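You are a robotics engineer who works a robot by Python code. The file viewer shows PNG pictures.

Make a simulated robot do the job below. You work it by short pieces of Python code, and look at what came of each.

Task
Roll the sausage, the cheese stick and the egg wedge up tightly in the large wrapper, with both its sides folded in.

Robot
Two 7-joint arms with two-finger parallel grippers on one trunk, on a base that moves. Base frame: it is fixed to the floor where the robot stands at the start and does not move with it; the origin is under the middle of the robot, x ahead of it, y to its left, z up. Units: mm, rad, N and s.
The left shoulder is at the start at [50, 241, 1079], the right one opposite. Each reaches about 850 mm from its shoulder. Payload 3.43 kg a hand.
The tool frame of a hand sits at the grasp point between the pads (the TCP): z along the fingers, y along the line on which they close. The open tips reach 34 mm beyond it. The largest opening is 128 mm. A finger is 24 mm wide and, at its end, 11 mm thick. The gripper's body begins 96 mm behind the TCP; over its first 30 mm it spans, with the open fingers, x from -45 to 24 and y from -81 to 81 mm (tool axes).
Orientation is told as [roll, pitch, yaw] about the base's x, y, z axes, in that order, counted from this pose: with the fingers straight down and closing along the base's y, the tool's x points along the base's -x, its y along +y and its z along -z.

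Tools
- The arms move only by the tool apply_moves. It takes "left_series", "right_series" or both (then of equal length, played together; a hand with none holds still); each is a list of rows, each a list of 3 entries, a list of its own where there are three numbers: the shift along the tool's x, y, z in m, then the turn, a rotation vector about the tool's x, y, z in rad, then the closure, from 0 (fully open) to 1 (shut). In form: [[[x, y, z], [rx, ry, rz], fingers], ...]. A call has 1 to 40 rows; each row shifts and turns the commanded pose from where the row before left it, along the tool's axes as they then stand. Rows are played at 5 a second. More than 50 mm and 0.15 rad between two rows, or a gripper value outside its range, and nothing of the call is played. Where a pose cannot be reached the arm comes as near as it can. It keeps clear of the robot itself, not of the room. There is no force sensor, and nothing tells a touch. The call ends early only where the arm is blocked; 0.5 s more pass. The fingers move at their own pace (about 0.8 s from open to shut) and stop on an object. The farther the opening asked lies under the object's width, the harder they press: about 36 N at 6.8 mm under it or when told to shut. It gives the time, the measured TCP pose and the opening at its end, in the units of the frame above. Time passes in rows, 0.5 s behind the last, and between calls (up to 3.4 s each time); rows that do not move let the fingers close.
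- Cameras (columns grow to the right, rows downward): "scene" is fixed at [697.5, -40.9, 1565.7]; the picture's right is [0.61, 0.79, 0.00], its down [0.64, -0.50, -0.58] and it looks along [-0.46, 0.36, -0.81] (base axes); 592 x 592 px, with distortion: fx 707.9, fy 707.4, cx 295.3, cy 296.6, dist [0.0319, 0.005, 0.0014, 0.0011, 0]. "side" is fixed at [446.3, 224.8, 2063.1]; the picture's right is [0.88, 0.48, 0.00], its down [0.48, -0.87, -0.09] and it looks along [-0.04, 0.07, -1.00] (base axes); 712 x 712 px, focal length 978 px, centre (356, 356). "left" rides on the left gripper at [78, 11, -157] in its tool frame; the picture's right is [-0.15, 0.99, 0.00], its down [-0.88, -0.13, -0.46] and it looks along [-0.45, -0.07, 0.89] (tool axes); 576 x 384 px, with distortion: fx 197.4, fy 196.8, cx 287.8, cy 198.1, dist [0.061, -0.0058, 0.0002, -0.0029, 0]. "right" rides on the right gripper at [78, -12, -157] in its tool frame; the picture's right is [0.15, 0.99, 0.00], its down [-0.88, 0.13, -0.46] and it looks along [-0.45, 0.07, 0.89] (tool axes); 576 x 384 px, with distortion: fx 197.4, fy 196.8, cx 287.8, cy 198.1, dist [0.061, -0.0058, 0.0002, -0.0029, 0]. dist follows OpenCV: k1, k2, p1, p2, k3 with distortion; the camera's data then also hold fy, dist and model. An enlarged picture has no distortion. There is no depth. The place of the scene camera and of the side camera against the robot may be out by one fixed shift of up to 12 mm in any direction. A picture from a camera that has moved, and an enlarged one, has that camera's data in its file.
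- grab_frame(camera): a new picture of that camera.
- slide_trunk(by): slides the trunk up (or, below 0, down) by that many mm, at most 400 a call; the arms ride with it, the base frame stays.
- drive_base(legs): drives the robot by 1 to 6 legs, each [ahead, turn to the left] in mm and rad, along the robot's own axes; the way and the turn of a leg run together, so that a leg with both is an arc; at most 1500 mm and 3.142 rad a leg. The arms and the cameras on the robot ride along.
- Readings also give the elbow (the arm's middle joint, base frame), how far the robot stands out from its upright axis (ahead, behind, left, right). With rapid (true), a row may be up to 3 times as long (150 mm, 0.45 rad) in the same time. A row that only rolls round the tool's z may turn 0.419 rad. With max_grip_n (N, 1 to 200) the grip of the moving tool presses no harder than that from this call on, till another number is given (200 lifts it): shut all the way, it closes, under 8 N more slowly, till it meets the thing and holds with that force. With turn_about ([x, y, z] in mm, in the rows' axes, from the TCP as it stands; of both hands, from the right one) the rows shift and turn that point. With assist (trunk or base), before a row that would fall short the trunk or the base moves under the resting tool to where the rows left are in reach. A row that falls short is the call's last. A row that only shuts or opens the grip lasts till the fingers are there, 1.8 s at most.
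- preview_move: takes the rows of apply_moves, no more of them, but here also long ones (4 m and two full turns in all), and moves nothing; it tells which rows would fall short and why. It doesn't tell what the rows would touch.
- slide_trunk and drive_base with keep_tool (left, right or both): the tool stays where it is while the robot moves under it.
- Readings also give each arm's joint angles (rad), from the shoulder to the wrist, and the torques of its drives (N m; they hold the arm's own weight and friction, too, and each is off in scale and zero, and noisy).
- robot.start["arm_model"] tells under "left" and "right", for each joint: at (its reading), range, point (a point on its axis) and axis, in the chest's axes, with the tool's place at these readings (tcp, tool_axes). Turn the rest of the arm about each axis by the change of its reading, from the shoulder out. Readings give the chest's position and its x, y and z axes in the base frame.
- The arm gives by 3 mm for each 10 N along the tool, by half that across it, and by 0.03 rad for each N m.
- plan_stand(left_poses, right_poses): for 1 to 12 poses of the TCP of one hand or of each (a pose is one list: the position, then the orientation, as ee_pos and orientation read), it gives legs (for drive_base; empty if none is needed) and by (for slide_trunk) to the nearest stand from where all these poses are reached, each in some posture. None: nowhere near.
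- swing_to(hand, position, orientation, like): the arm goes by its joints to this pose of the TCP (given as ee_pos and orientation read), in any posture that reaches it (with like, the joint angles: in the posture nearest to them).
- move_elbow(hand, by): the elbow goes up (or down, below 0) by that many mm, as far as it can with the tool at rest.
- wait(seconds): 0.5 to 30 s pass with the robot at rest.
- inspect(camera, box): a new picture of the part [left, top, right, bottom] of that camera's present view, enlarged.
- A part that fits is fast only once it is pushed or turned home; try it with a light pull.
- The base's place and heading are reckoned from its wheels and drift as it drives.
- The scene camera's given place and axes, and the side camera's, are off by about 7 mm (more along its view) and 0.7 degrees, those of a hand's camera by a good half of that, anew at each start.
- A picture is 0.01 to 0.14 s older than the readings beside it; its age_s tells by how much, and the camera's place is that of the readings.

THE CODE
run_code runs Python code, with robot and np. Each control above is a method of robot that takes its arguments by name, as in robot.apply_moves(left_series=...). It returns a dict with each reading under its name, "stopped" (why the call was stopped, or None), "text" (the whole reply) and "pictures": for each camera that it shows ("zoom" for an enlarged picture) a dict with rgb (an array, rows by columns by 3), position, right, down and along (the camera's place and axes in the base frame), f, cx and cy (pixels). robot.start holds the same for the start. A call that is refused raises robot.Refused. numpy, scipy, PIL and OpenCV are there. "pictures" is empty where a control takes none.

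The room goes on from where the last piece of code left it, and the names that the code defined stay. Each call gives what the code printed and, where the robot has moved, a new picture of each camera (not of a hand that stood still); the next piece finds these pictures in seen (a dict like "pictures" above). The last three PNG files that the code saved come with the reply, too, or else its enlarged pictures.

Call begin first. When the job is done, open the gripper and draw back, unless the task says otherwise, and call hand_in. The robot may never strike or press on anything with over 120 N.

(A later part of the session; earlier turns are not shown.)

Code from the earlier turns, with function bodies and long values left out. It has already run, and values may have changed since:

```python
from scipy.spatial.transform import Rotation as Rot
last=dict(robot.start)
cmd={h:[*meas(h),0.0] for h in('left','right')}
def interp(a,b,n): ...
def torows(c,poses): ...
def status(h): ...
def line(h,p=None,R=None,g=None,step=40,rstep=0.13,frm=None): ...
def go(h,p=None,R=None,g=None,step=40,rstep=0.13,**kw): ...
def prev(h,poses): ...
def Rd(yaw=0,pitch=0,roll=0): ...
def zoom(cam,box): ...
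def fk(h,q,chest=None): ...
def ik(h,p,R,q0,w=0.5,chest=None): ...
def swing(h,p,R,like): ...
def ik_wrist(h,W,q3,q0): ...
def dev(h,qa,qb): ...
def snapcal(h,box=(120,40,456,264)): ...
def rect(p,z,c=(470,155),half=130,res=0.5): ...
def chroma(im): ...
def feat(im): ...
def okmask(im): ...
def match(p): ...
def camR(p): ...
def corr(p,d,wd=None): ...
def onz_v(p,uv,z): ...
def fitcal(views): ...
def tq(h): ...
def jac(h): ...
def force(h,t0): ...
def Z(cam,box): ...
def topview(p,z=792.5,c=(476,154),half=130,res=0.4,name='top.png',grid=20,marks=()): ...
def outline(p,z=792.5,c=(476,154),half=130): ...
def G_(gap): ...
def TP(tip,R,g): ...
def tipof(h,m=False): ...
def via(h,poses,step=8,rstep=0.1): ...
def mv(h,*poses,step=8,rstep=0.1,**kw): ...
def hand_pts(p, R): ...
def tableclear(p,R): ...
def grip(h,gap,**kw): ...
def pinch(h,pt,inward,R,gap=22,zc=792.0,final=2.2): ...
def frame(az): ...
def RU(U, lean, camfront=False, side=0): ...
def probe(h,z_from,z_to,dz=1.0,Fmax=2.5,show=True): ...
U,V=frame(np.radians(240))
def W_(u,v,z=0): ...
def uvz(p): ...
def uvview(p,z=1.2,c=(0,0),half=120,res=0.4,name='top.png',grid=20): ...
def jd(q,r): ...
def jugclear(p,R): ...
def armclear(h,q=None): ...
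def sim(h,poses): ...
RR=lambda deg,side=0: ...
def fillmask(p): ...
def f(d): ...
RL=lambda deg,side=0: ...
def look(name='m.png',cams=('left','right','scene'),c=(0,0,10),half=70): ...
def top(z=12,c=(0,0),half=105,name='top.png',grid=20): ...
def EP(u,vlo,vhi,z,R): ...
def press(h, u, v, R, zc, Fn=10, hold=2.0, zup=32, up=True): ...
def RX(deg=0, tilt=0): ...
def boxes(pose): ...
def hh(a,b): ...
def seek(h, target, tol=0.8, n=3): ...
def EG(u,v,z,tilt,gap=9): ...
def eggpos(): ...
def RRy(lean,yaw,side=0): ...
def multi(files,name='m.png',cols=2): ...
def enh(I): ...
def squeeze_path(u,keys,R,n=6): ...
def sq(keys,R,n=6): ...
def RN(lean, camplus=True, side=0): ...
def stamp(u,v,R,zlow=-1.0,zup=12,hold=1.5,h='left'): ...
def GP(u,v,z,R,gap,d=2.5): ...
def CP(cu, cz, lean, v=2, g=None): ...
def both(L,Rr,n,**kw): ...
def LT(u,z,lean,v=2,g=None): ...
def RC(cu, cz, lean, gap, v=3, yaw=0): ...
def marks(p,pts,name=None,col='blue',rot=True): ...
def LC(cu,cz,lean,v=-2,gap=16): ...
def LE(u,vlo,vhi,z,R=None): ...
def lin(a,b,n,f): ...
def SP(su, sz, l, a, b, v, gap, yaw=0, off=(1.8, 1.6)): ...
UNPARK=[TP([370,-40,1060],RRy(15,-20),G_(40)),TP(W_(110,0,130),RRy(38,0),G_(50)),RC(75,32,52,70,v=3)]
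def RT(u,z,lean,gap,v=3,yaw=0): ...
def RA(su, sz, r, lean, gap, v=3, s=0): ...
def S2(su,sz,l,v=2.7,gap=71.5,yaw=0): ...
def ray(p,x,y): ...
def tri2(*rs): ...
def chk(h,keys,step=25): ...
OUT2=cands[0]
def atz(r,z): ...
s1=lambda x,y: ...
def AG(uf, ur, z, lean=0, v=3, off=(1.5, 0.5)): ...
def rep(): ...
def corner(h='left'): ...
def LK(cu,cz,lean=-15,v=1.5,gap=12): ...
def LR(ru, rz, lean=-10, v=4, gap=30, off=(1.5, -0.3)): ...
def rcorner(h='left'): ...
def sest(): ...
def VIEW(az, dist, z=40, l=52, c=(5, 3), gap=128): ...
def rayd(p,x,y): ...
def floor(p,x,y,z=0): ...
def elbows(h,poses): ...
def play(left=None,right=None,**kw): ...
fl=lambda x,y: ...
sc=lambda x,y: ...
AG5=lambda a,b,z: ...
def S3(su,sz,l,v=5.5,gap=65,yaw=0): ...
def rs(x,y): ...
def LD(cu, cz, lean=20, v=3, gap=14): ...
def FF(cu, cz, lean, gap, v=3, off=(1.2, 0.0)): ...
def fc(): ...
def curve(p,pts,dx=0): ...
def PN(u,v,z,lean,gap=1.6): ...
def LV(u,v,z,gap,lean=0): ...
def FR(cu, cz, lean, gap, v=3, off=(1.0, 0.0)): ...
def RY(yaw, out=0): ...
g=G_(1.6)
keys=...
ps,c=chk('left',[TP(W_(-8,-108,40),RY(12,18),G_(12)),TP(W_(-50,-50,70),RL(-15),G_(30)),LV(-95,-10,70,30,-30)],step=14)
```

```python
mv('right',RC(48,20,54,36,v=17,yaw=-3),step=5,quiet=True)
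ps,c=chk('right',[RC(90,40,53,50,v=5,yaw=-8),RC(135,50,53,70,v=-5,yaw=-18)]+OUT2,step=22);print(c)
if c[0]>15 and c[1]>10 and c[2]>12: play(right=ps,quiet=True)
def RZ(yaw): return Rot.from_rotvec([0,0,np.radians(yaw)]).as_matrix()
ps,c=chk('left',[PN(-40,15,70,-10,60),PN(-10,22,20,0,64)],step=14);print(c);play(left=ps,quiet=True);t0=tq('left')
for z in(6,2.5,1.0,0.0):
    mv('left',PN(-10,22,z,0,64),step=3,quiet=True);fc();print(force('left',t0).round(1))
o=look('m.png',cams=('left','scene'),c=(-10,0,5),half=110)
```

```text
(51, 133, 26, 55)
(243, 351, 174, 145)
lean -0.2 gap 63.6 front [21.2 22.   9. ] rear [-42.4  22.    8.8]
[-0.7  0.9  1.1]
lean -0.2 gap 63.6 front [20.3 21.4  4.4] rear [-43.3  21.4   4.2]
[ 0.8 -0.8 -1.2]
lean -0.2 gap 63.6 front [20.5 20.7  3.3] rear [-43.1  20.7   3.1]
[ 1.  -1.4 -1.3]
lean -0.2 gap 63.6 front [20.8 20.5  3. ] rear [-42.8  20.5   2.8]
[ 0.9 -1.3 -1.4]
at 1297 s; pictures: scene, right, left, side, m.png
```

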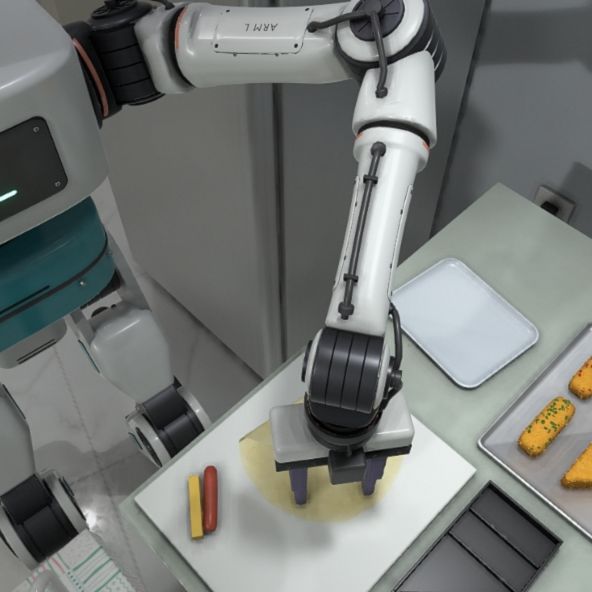

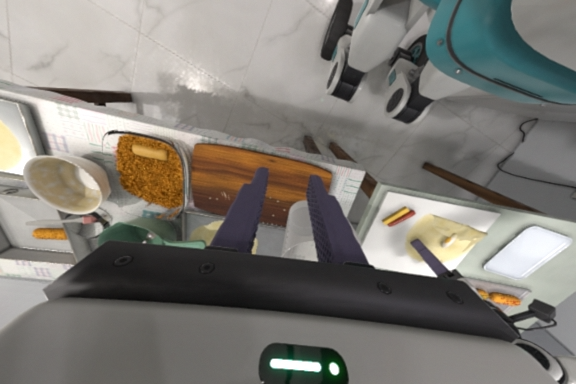

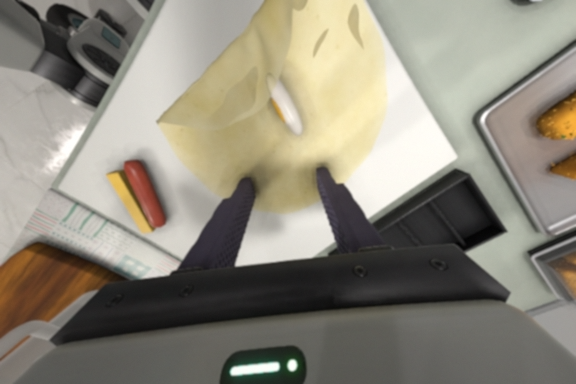

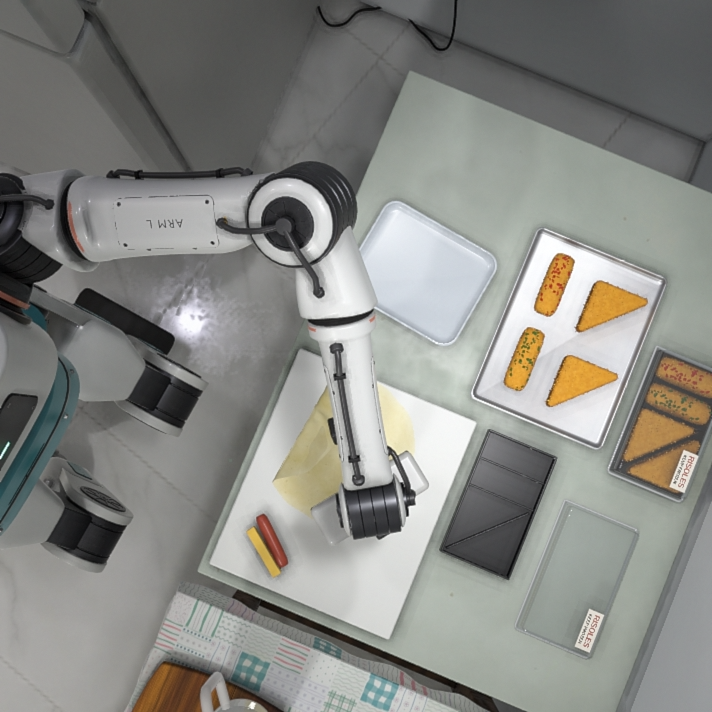

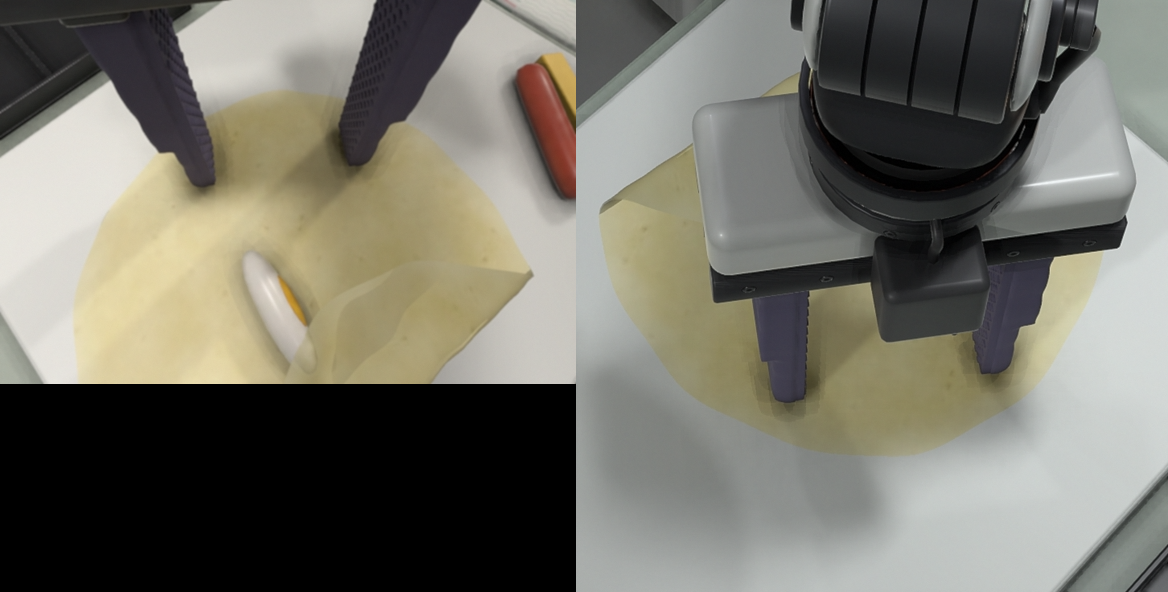

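```python
for z in(-1.0,-2.0):
    mv('left',PN(-10,22,z,0,64),step=3,quiet=True);fc();F=force('left',t0);print(F.round(1))
    if F[2]<-4: break
zc=z
keys=[TP(W_(-10+26*f,22+36*f,zc),RZ(-20*f)@RN(0,False),G_(64)) for f in(0.25,0.5)]
mv('left',*keys,step=3,quiet=True);fc();print(force('left',t0).round(1))
o=look('m.png',cams=('left','scene'),c=(-10,0,5),half=110)
```

```text
lean -0.2 gap 63.8 front [20.9 21.4  2.2] rear [-42.9  21.4   2. ]
[-0.5 -0.8 -0.9]
lean -0.1 gap 63.8 front [20.7 21.5  2.1] rear [-43.1  21.5   2.1]
[ 0.8 -1.3 -4.1]
lean 0.1 gap 63.8 front [33.5 38.5  2.5] rear [-30.3  38.5   2.5]
[ 0.8 -1.3 -3.8]
at 1300 s; pictures: scene, left, side, m.png
```

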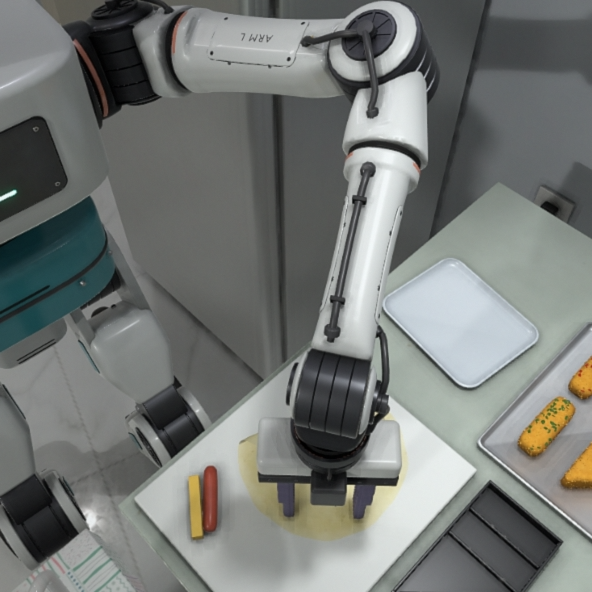

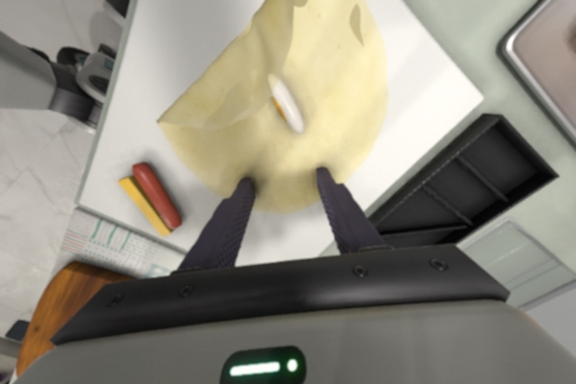

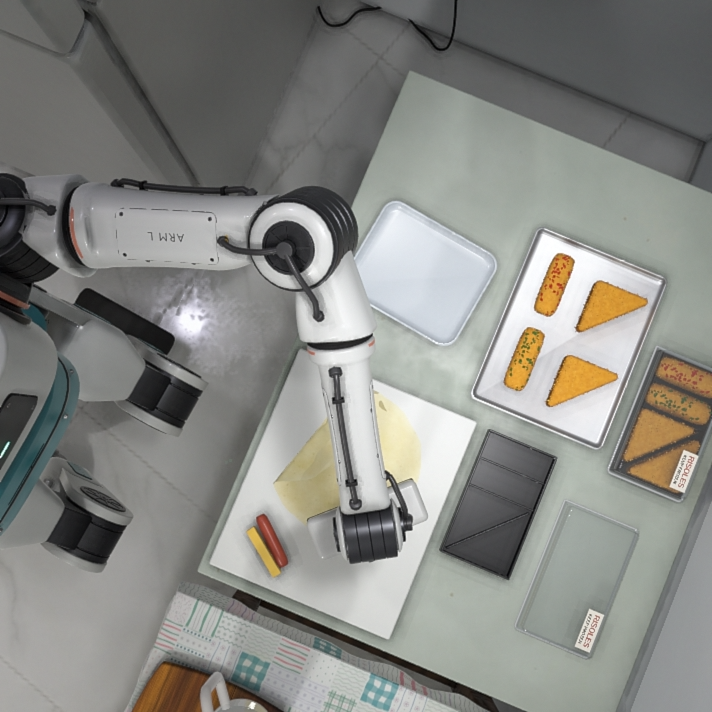

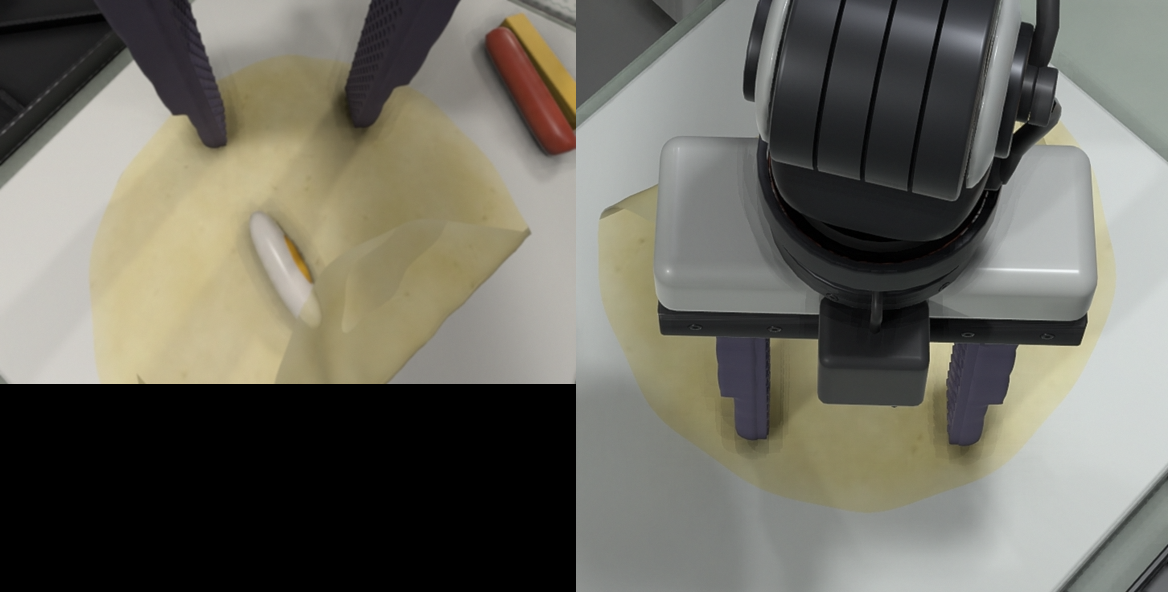

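```python
keys=[TP(W_(-10+26*f,22+38*f,zc),RZ(-20*f)@RN(0,False),G_(64)) for f in(0.75,1.0)]
mv('left',*keys,step=3,quiet=True)
mv('left',TP(W_(16,60,25),RZ(-20)@RN(0,False),G_(64)),step=6,quiet=True)
ps,c=chk('left',[PN(-40,30,70,-10,40),PN(-110,0,75,-32,30)],step=16);print(c);play(left=ps,quiet=True)
t=top(z=4,c=(15,0),half=140,name='top.png')
o=look('m.png',cams=('left','scene'),c=(0,-20,5),half=100)
```

```text
(228, 330, 150, 137)
at 1307 s; pictures: scene, left, side, top.png, m.png
```

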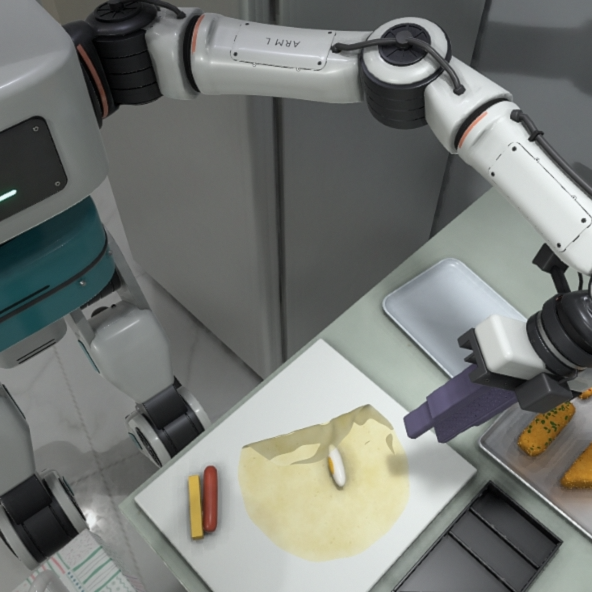

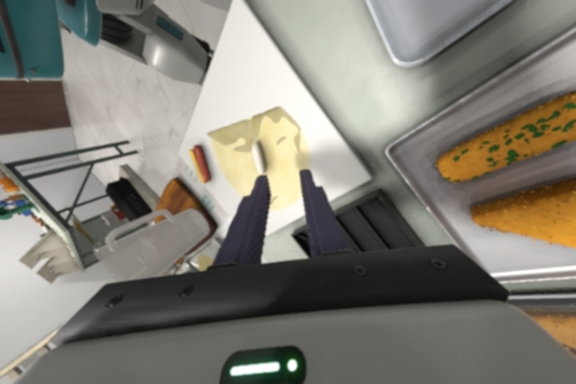

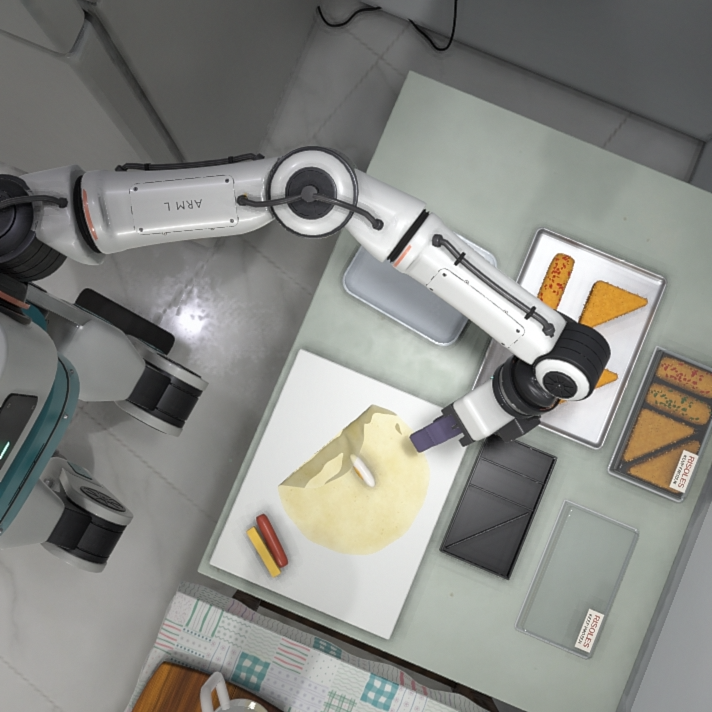

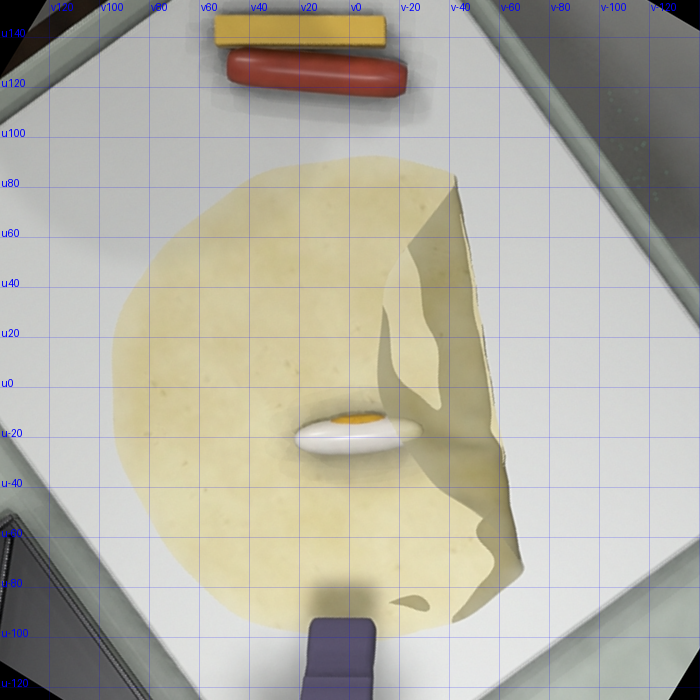

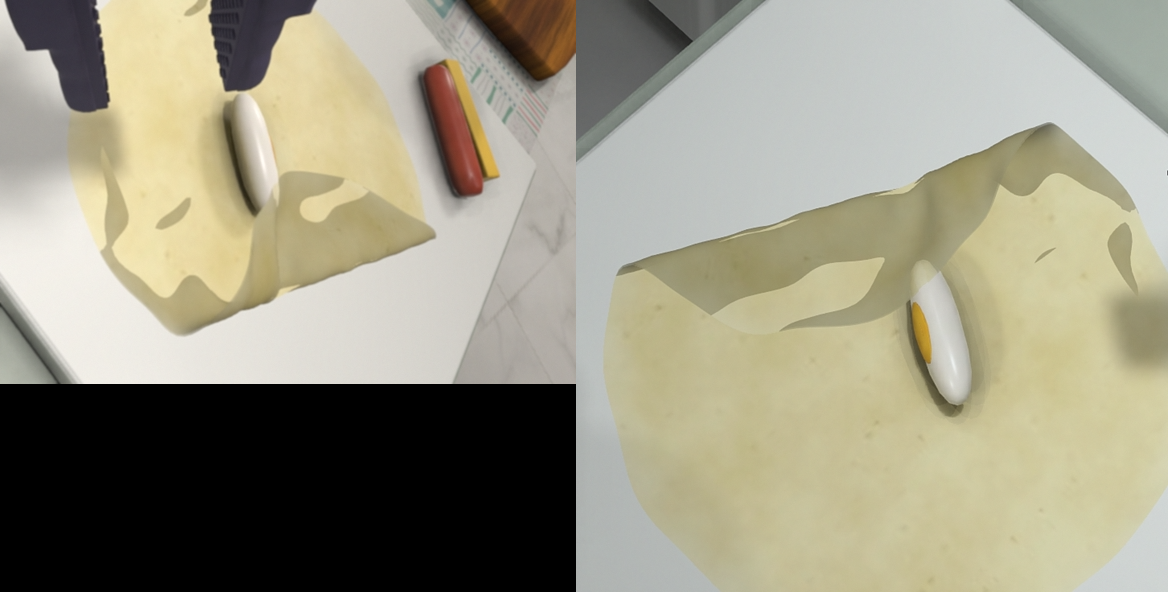

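```python
ps,c=chk('left',[LV(-100,-45,70,3,-35)],step=16);print(c,elbows('left',ps)[:,0].min().round(0));play(left=ps,quiet=True)
ps,c=chk('right',UNPARK[:2]+[RC(60,50,53,30,v=25,yaw=-3),RC(-20,35,54,30,v=44,yaw=-3),RC(-48,14,54,30,v=44,yaw=-3)],step=20);print(c)
if c[0]>15 and c[1]>10 and c[2]>12:
    play(right=ps,quiet=True);t0=tq('right')
    for z in(5,1.5,0.0,-1.0):
        mv('right',RC(-48,z,54,30,v=44,yaw=-3),step=3,quiet=True);print(corner('right'),force('right',t0).round(1))
o=look('m.png',cams=('left','right','scene'),c=(-20,-10,10),half=100)
```

```text
(465, 518, 360, 133) 268.0
(1, 68, 23, 41)
at 1311 s; pictures: scene, left, side, m.png
```

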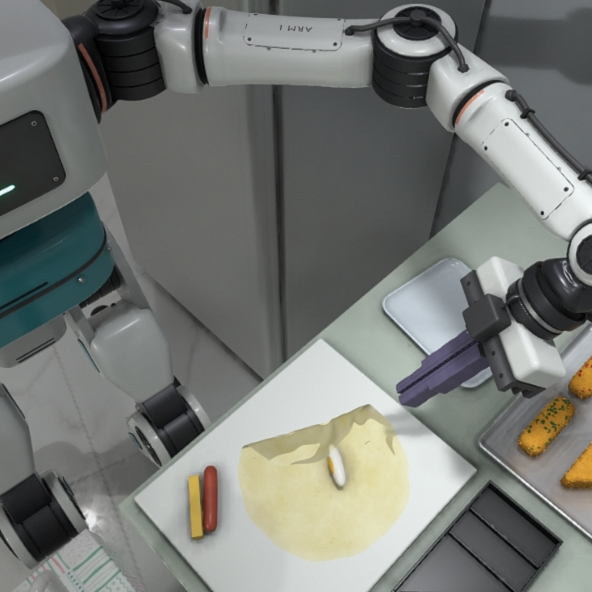

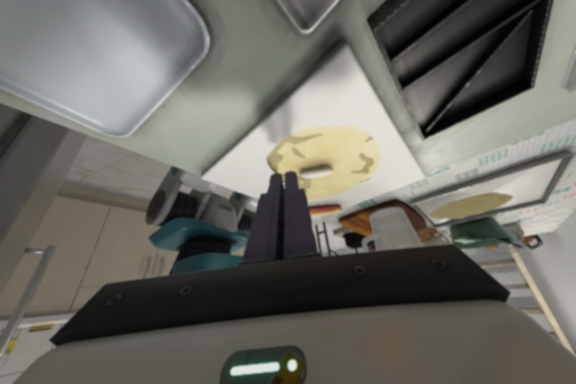

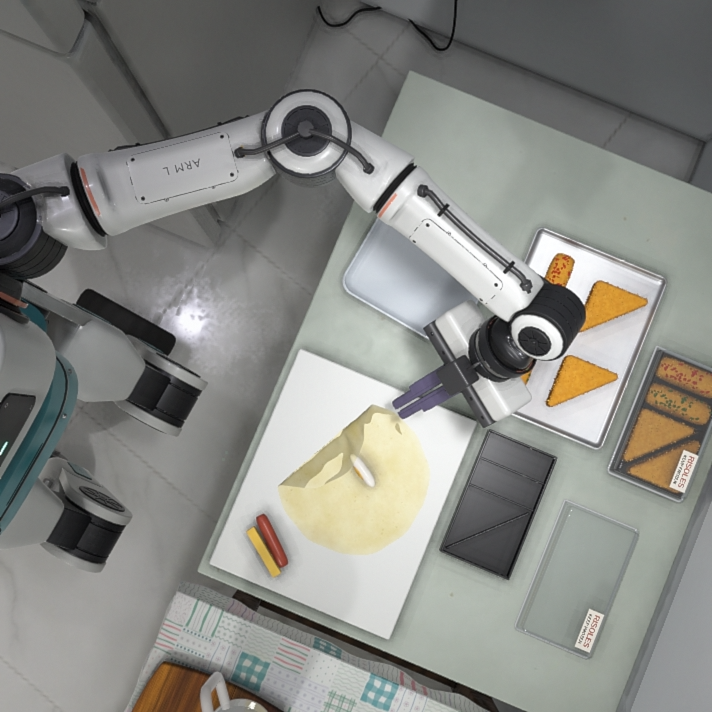

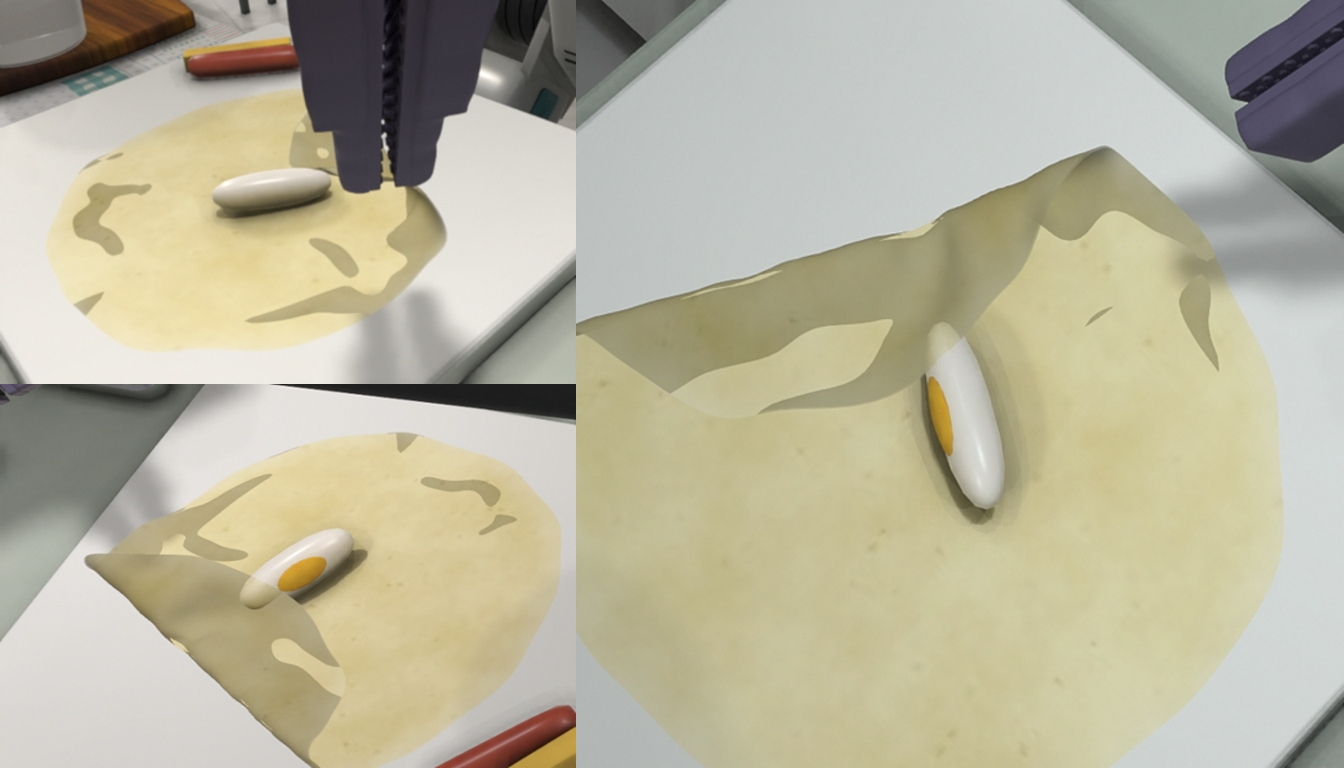

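```python
for (u_,v_,yaw) in[(-48,44,-15),(-48,30,-15),(-48,44,-25),(30,20,-3),(20,25,-10),(10,30,-15),(40,25,-10),(-55,25,-20)]:
    ps,c=chk('right',UNPARK[:2]+[RC(60,50,53,30,v=10,yaw=yaw),RC(u_,30,54,30,v=v_,yaw=yaw),RC(u_,0,54,30,v=v_,yaw=yaw)],step=25);print(u_,v_,yaw,c)
```

```text
-48 44 -15 (16, 57, 46, 27)
-48 30 -15 (23, 48, 46, 27)
-48 44 -25 (28, 52, 54, 27)
30 20 -3 (22, 111, 30, 27)
20 25 -10 (32, 100, 38, 27)
10 30 -15 (35, 92, 46, 27)
40 25 -10 (40, 119, 38, 27)
-55 25 -20 (27, 37, 51, 27)
at 1311 s; pictures: none, as the robot has not moved
```

```python
ps,c=chk('right',UNPARK[:2]+[RC(60,50,53,30,v=15,yaw=-10),RC(14,14,54,30,v=30,yaw=-11)],step=20);print(c)
if c[0]>15 and c[1]>10 and c[2]>12:
    play(right=ps,quiet=True);t0=tq('right')
    for z in(5,1.0,-0.8):
        mv('right',RC(14,z,54,30,v=30,yaw=-11),step=3,quiet=True);print(uvz(tipof('right',True)).round(1),force('right',t0).round(1))
def LCf(cu,cz,lean,v,gap=3): return LC(cu,cz,lean,v,gap)
ps,c=chk('left',[LC(-72,25,-38,-42,3),LC(-66,5,-38,-42,3),LC(-50,4,-38,-45,3)],step=8);print(c)
play(left=ps,quiet=True);print(uvz(tipof('left',True)).round(1))
o=look('m.png',cams=('left','right','scene'),c=(-20,-30,10),half=90)
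```

```text
(33, 102, 34, 41)
[ 7.2 31.1 16.7] [ 0.3  0.4 -0.7]
[ 8.1 32.5 12.4] [ 1.1  1.5 -1. ]
[ 9.  31.1 12.3] [ 1.7  2.6 -1.9]
(441, 60, 331, 70)
PROBLEM None t: 1323.0
left_ee_pos: [480.6, 264.5, 826.6]
left_orientation: [0.012, -0.668, -2.101]
left_finger_gap: 2.5
left_joint angles: [1.491, 0.869, -1.682, 1.18, 2.243, -1.553, -1.852]
left_joint torques: [5.62, -0.73, 2.29, 1.04, -1.2, 0.14, 0.07]
left_elbow: [265.5, 465.5, 1063.6]
right_ee_pos: [481.0, 130.4, 822.4]
right_orientation: [0.0, -0.947, 0.856]
right_finger_gap: 30.1
right_joint angles: [1.412, 0.278, -1.806, 1.847, -2.7, 0.789, -1.909]
right_joint torques: [10.12, -0.86, 6.61, 2.63, -0.8, -0.09, -0.03]
right_elbow: [347.7, -304.5, 1032.3]
left joints allow a turn about the tool's z of: [1.222, -5.061]
trunk travel left (down, up): [-250.0, 151.0]
robot x, y, heading: [2.1, -0.0, 0.002]
stands out: [598.0, 280.0, 526.0, 364.0]
chest position: [-0.6, 0.3, 1083.0]
chest axes: [[1.0, 0.0, 0.0011], [0.0, 1.0, 0.0004], [-0.0011, -0.0004, 1.0]]
left pos [480.6 264.5 826.6] rpy [ 0.012 -0.668 -2.101] gap 2.5 err [ 3.5  0.9 10.6] [-0.009 -0.006  0.001]
Traceback (most recent call last):
  File "code219", line 7, in play
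    return _play4(left=left,right=right,**kw)
  File "code79", line 23, in play
    return _play3(left=left,right=right,**kw)
  File "code30", line 21, in play
    return _play2(left=left,right=right,**kw)
  File "code7", line 40, in play
    raise RuntimeError('stopped')
RuntimeError: stopped
at 1323 s; pictures: scene, right, left, side
```

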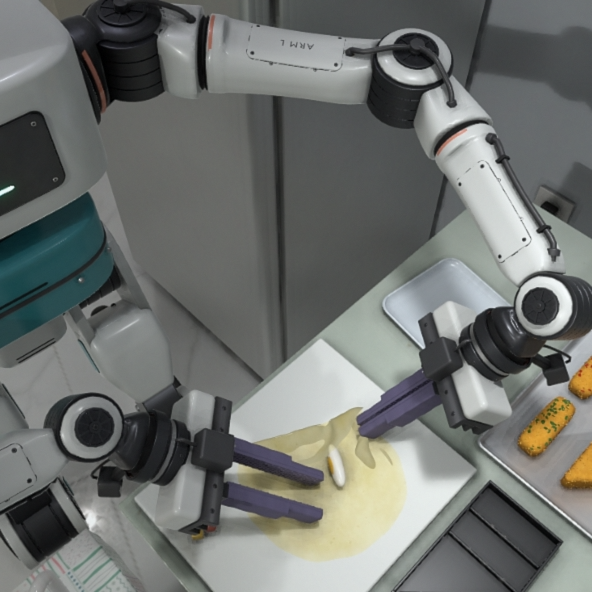

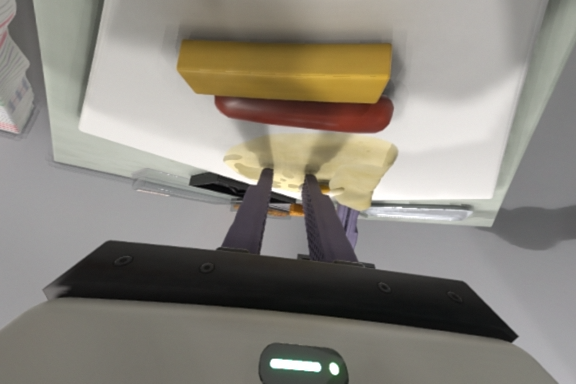

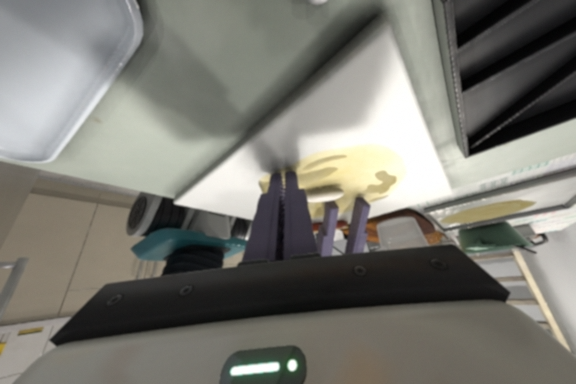

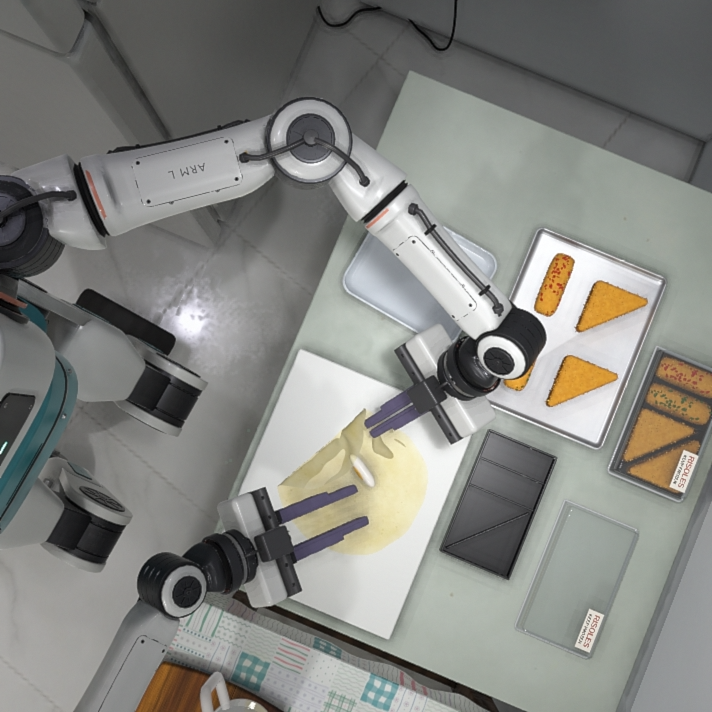

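```python
print(uvz(tipof('left')).round(1),uvz(tipof('left',True)).round(1));t1=tq('left')
t=uvz(tipof('left'))
mv('left',TP(W_(t[0]-2,t[1],20),cmd['left'][1],cmd['left'][2]),step=6,quiet=True)
print(uvz(tipof('left',True)).round(1),'force that was',(-force('left',t1)).round(1))
mv('left',LR(-80,35,-38,-42,3),step=8,quiet=True)
o=look('m.png',cams=('left','right','scene'),c=(-40,-30,10),half=80)
```

```text
[-60.4 -42.2   8.6] [-60.4 -42.2   8.6]
[-61.2 -45.4  12.7] force that was [ -1.1  -2.2 -13.7]
PROBLEM None t: 1324.7
left_ee_pos: [482.1, 272.3, 851.5]
left_orientation: [-0.013, -0.664, -2.091]
left_finger_gap: 2.5
left_joint angles: [1.531, 0.866, -1.66, 1.159, 2.238, -1.625, -1.822]
left_joint torques: [10.95, 0.3, 7.3, 0.52, 0.69, -0.26, 0.06]
left_elbow: [266.2, 459.4, 1075.5]
right_ee_pos: [481.9, 129.2, 823.0]
right_orientation: [0.001, -0.946, 0.854]
right_finger_gap: 30.1
right_joint angles: [1.414, 0.278, -1.805, 1.847, -2.698, 0.789, -1.909]
right_joint torques: [9.6, -0.85, 6.66, 2.36, -0.91, -0.13, -0.01]
right_elbow: [345.5, -307.1, 1029.8]
left joints allow a turn about the tool's z of: [1.222, -5.061]
trunk travel left (down, up): [-255.0, 146.0]
robot x, y, heading: [2.1, -0.0, 0.002]
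stands out: [605.0, 280.0, 525.0, 364.0]
chest position: [0.1, -0.3, 1083.9]
chest axes: [[1.0, 0.0, 0.0], [0.0, 1.0, 0.0], [0.0, 0.0, 1.0]]
left pos [482.1 272.3 851.5] rpy [-0.013 -0.664 -2.091] gap 2.5 err [-3.1  0.6 -8.7] [ 0.004  0.009 -0.005]
Traceback (most recent call last):
  File "code219", line 7, in play
    return _play4(left=left,right=right,**kw)
  File "code79", line 23, in play
    return _play3(left=left,right=right,**kw)
  File "code30", line 21, in play
    return _play2(left=left,right=right,**kw)
  File "code7", line 40, in play
    raise RuntimeError('stopped')
RuntimeError: stopped
at 1325 s; pictures: scene, left, side
```

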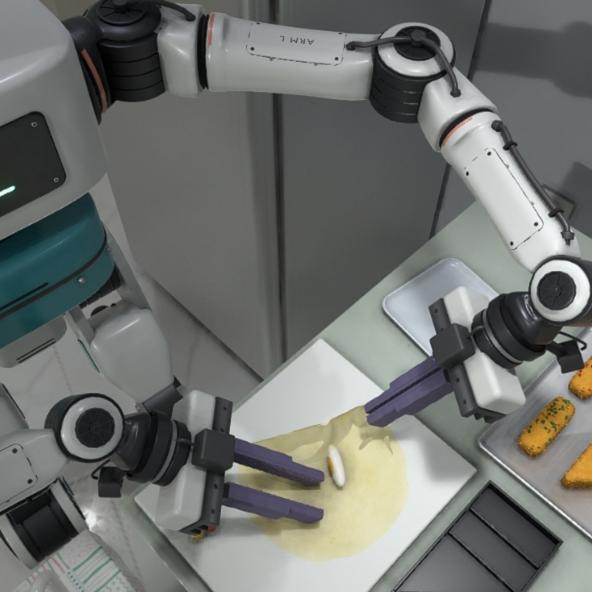

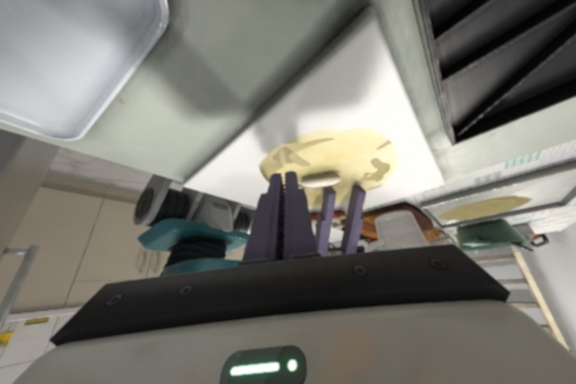

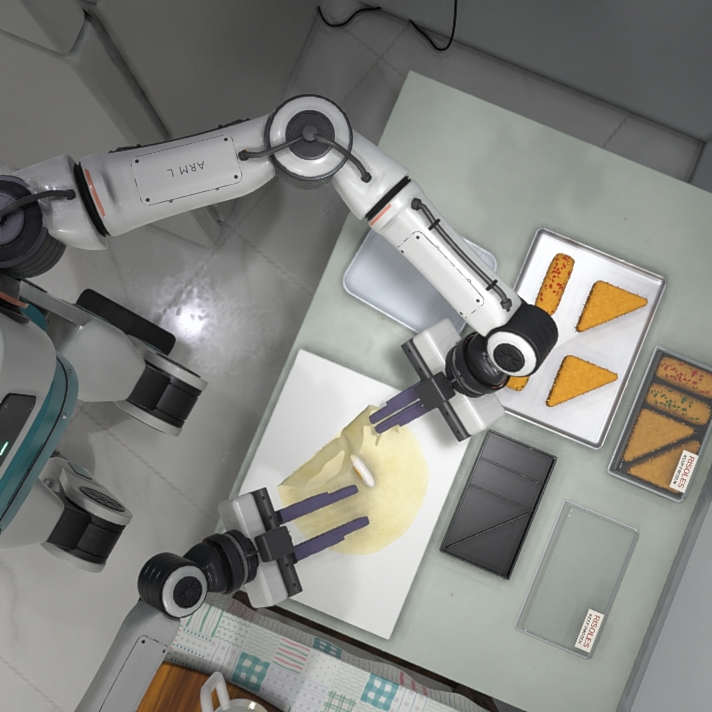

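```python
print(uvz(tipof('left')).round(1),uvz(tipof('left',True)).round(1),uvz(tipof('right')).round(1),uvz(tipof('right',True)).round(1))
mv('left',LR(-80,35,-38,-42,3),step=8,quiet=True)
print(uvz(tipof('left')).round(1),uvz(tipof('left',True)).round(1))
o=look('m.png',cams=('left','right','scene'),c=(-40,-30,10),half=80)
```

```text
[-68.  -45.4  33.4] [-68.  -45.4  33.4] [ 6.9 30.   8.9] [ 8.  31.6 11.8]
[-69.  -42.   42.1] [-68.4 -40.9  42.5]
at 1326 s; pictures: scene, left, side, m.png
```

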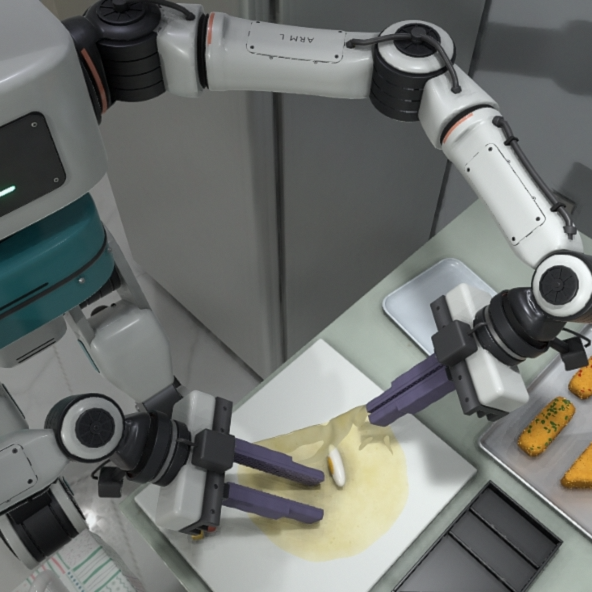

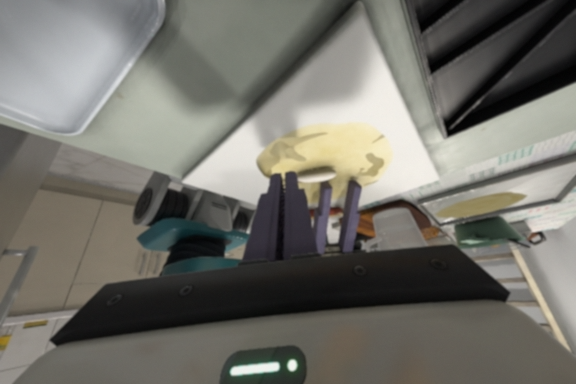

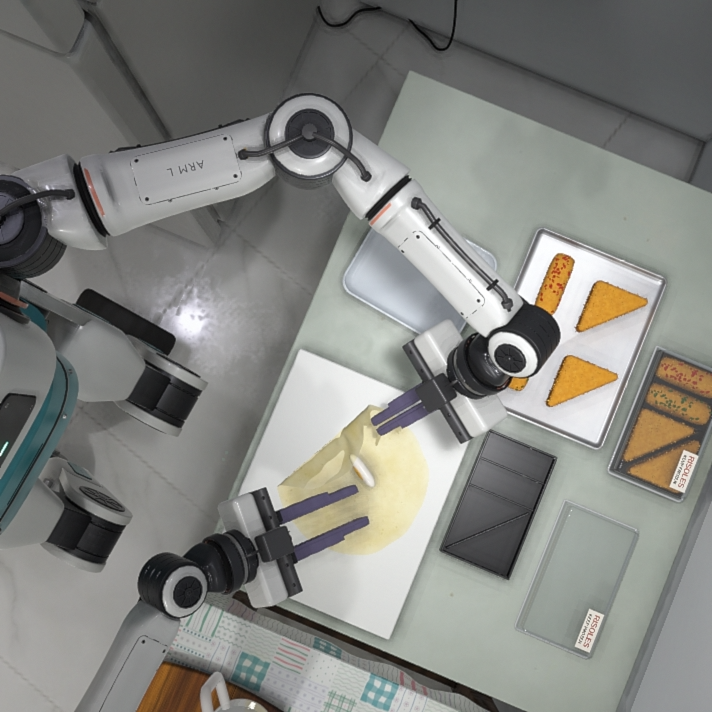

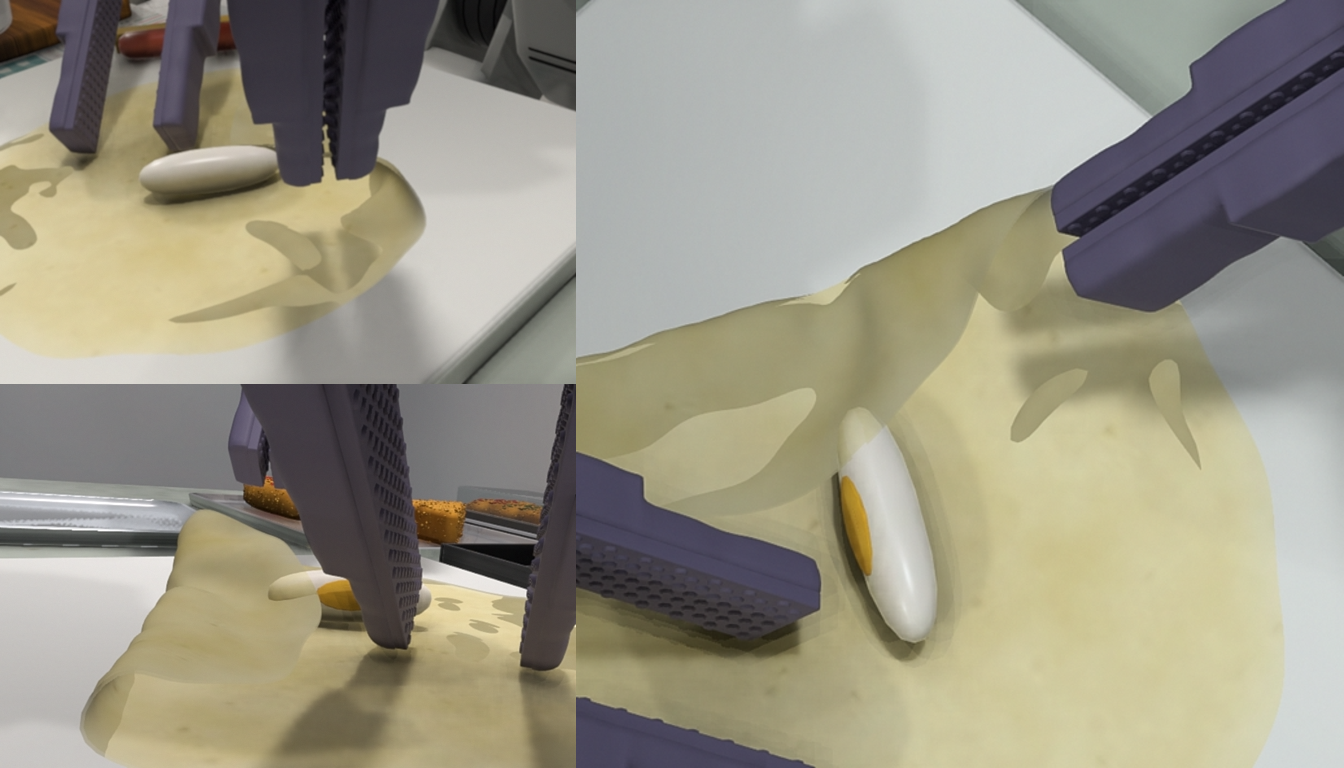

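```python
def parkR():
    t=uvz(tipof('right'))
    mv('right',TP(W_(t[0]+3,t[1],t[2]+20),cmd['right'][1],cmd['right'][2]),step=6,quiet=True)
    ps,c=chk('right',[RC(max(90,t[0]+20),45,53,40,v=5,yaw=-10),RC(135,50,53,60,v=-5,yaw=-18)]+OUT2,step=22);print(c)
    assert c[0]>15 and c[1]>8 and c[2]>12
    play(right=ps,quiet=True)
parkR()
def PL(u,vpin,gap,zpin,dz,yaw=0):
    # left, closing along V: the B finger's outer edge at (u,vpin,zpin); the A finger's inner edge dz higher
    s=np.arcsin(np.clip(dz/(gap+11),-0.5,0.5));R=RZ(yaw)@RL(0,-np.degrees(s))
    y=R[:,1]*np.sign(R[:,1]@V)
    return TP(W_(u+0.8,vpin,zpin)-y*(gap/2+11),R,G_(gap))
ps,c=chk('left',[LR(-40,45,-20,-10,6),PL(6,21,8,25,1.2)],step=10);print(c);play(left=ps,quiet=True)
t0=tq('left')
for z in(8,3,0.5,-1):
    mv('left',PL(6,21,8,z,1.2),step=3,quiet=True);print(uvz(tipof('left',True)).round(1),force('left',t0).round(1))
o=look('m.png',cams=('left','scene'),c=(5,-20,5),half=60)
```

```text
(48, 81, 30, 54)
(231, 334, 166, 124)
[7.9 6.4 9.2] [-0.6  0.8  0.7]
[6.7 6.1 3.4] [ 0.5 -0.7 -0.1]
[6.5 6.4 2.7] [ 0.5 -0.5 -1.7]
[6.5 6.5 2.7] [ 1.3 -1.6 -5.1]
at 1339 s; pictures: scene, right, left, side, m.png
```

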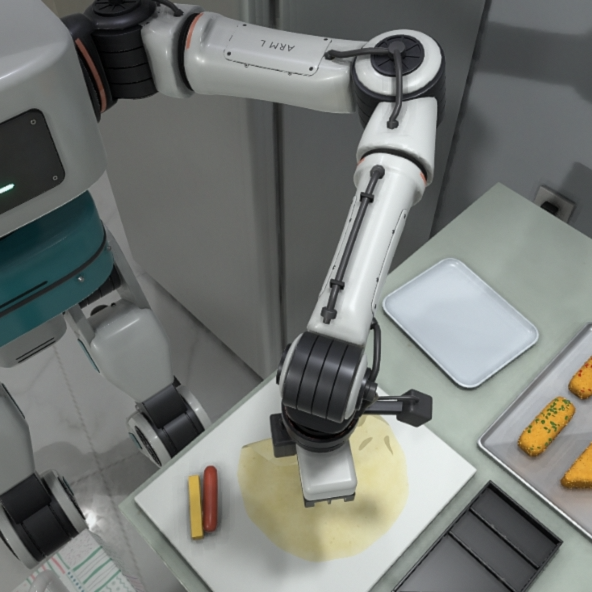

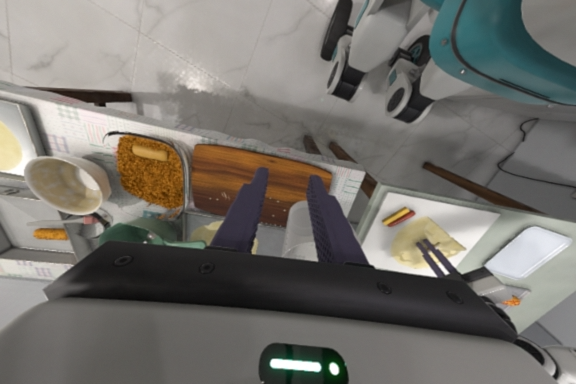

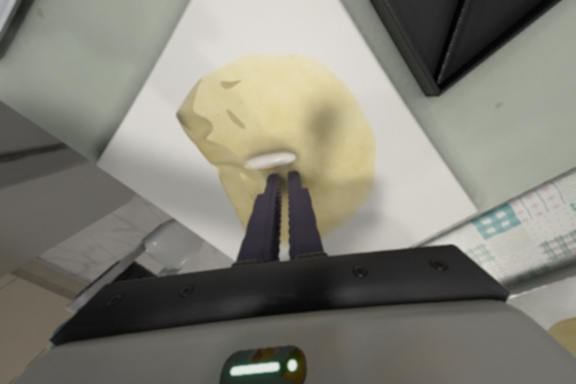

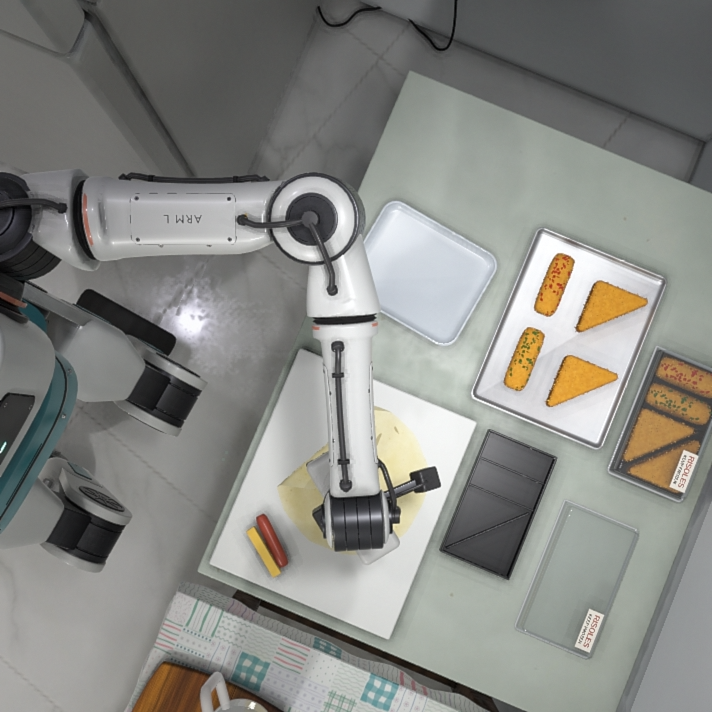

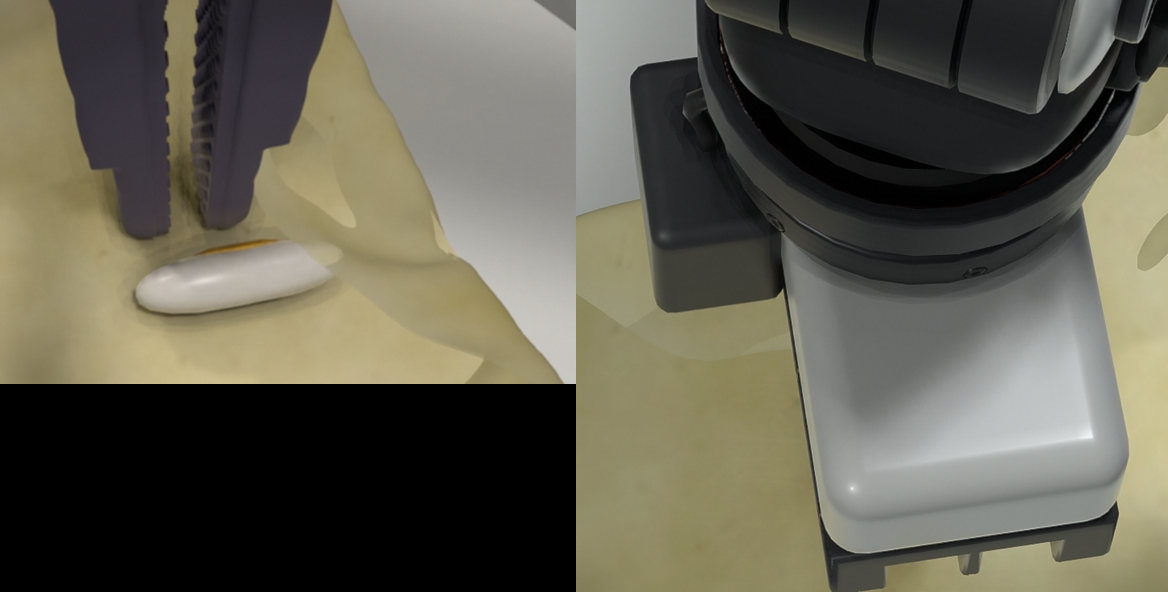

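```python
play(left=[PL(6,21,g,-0.6,1.2+0.012*(g-8)) for g in np.arange(11,57,3)]+[PL(6,21,56,-0.6,1.8)],quiet=True,max_grip_n=20)
print(uvz(tipof('left',True)).round(1),last['left_finger_gap'],force('left',t0).round(1))
o=look('m.png',cams=('left','right','scene'),c=(10,-35,5),half=80)
```

```text
[  8.  -18.    3.3] 56.0 [-0.5 -1.3 -1.7]
at 1343 s; pictures: scene, left, side, m.png
```

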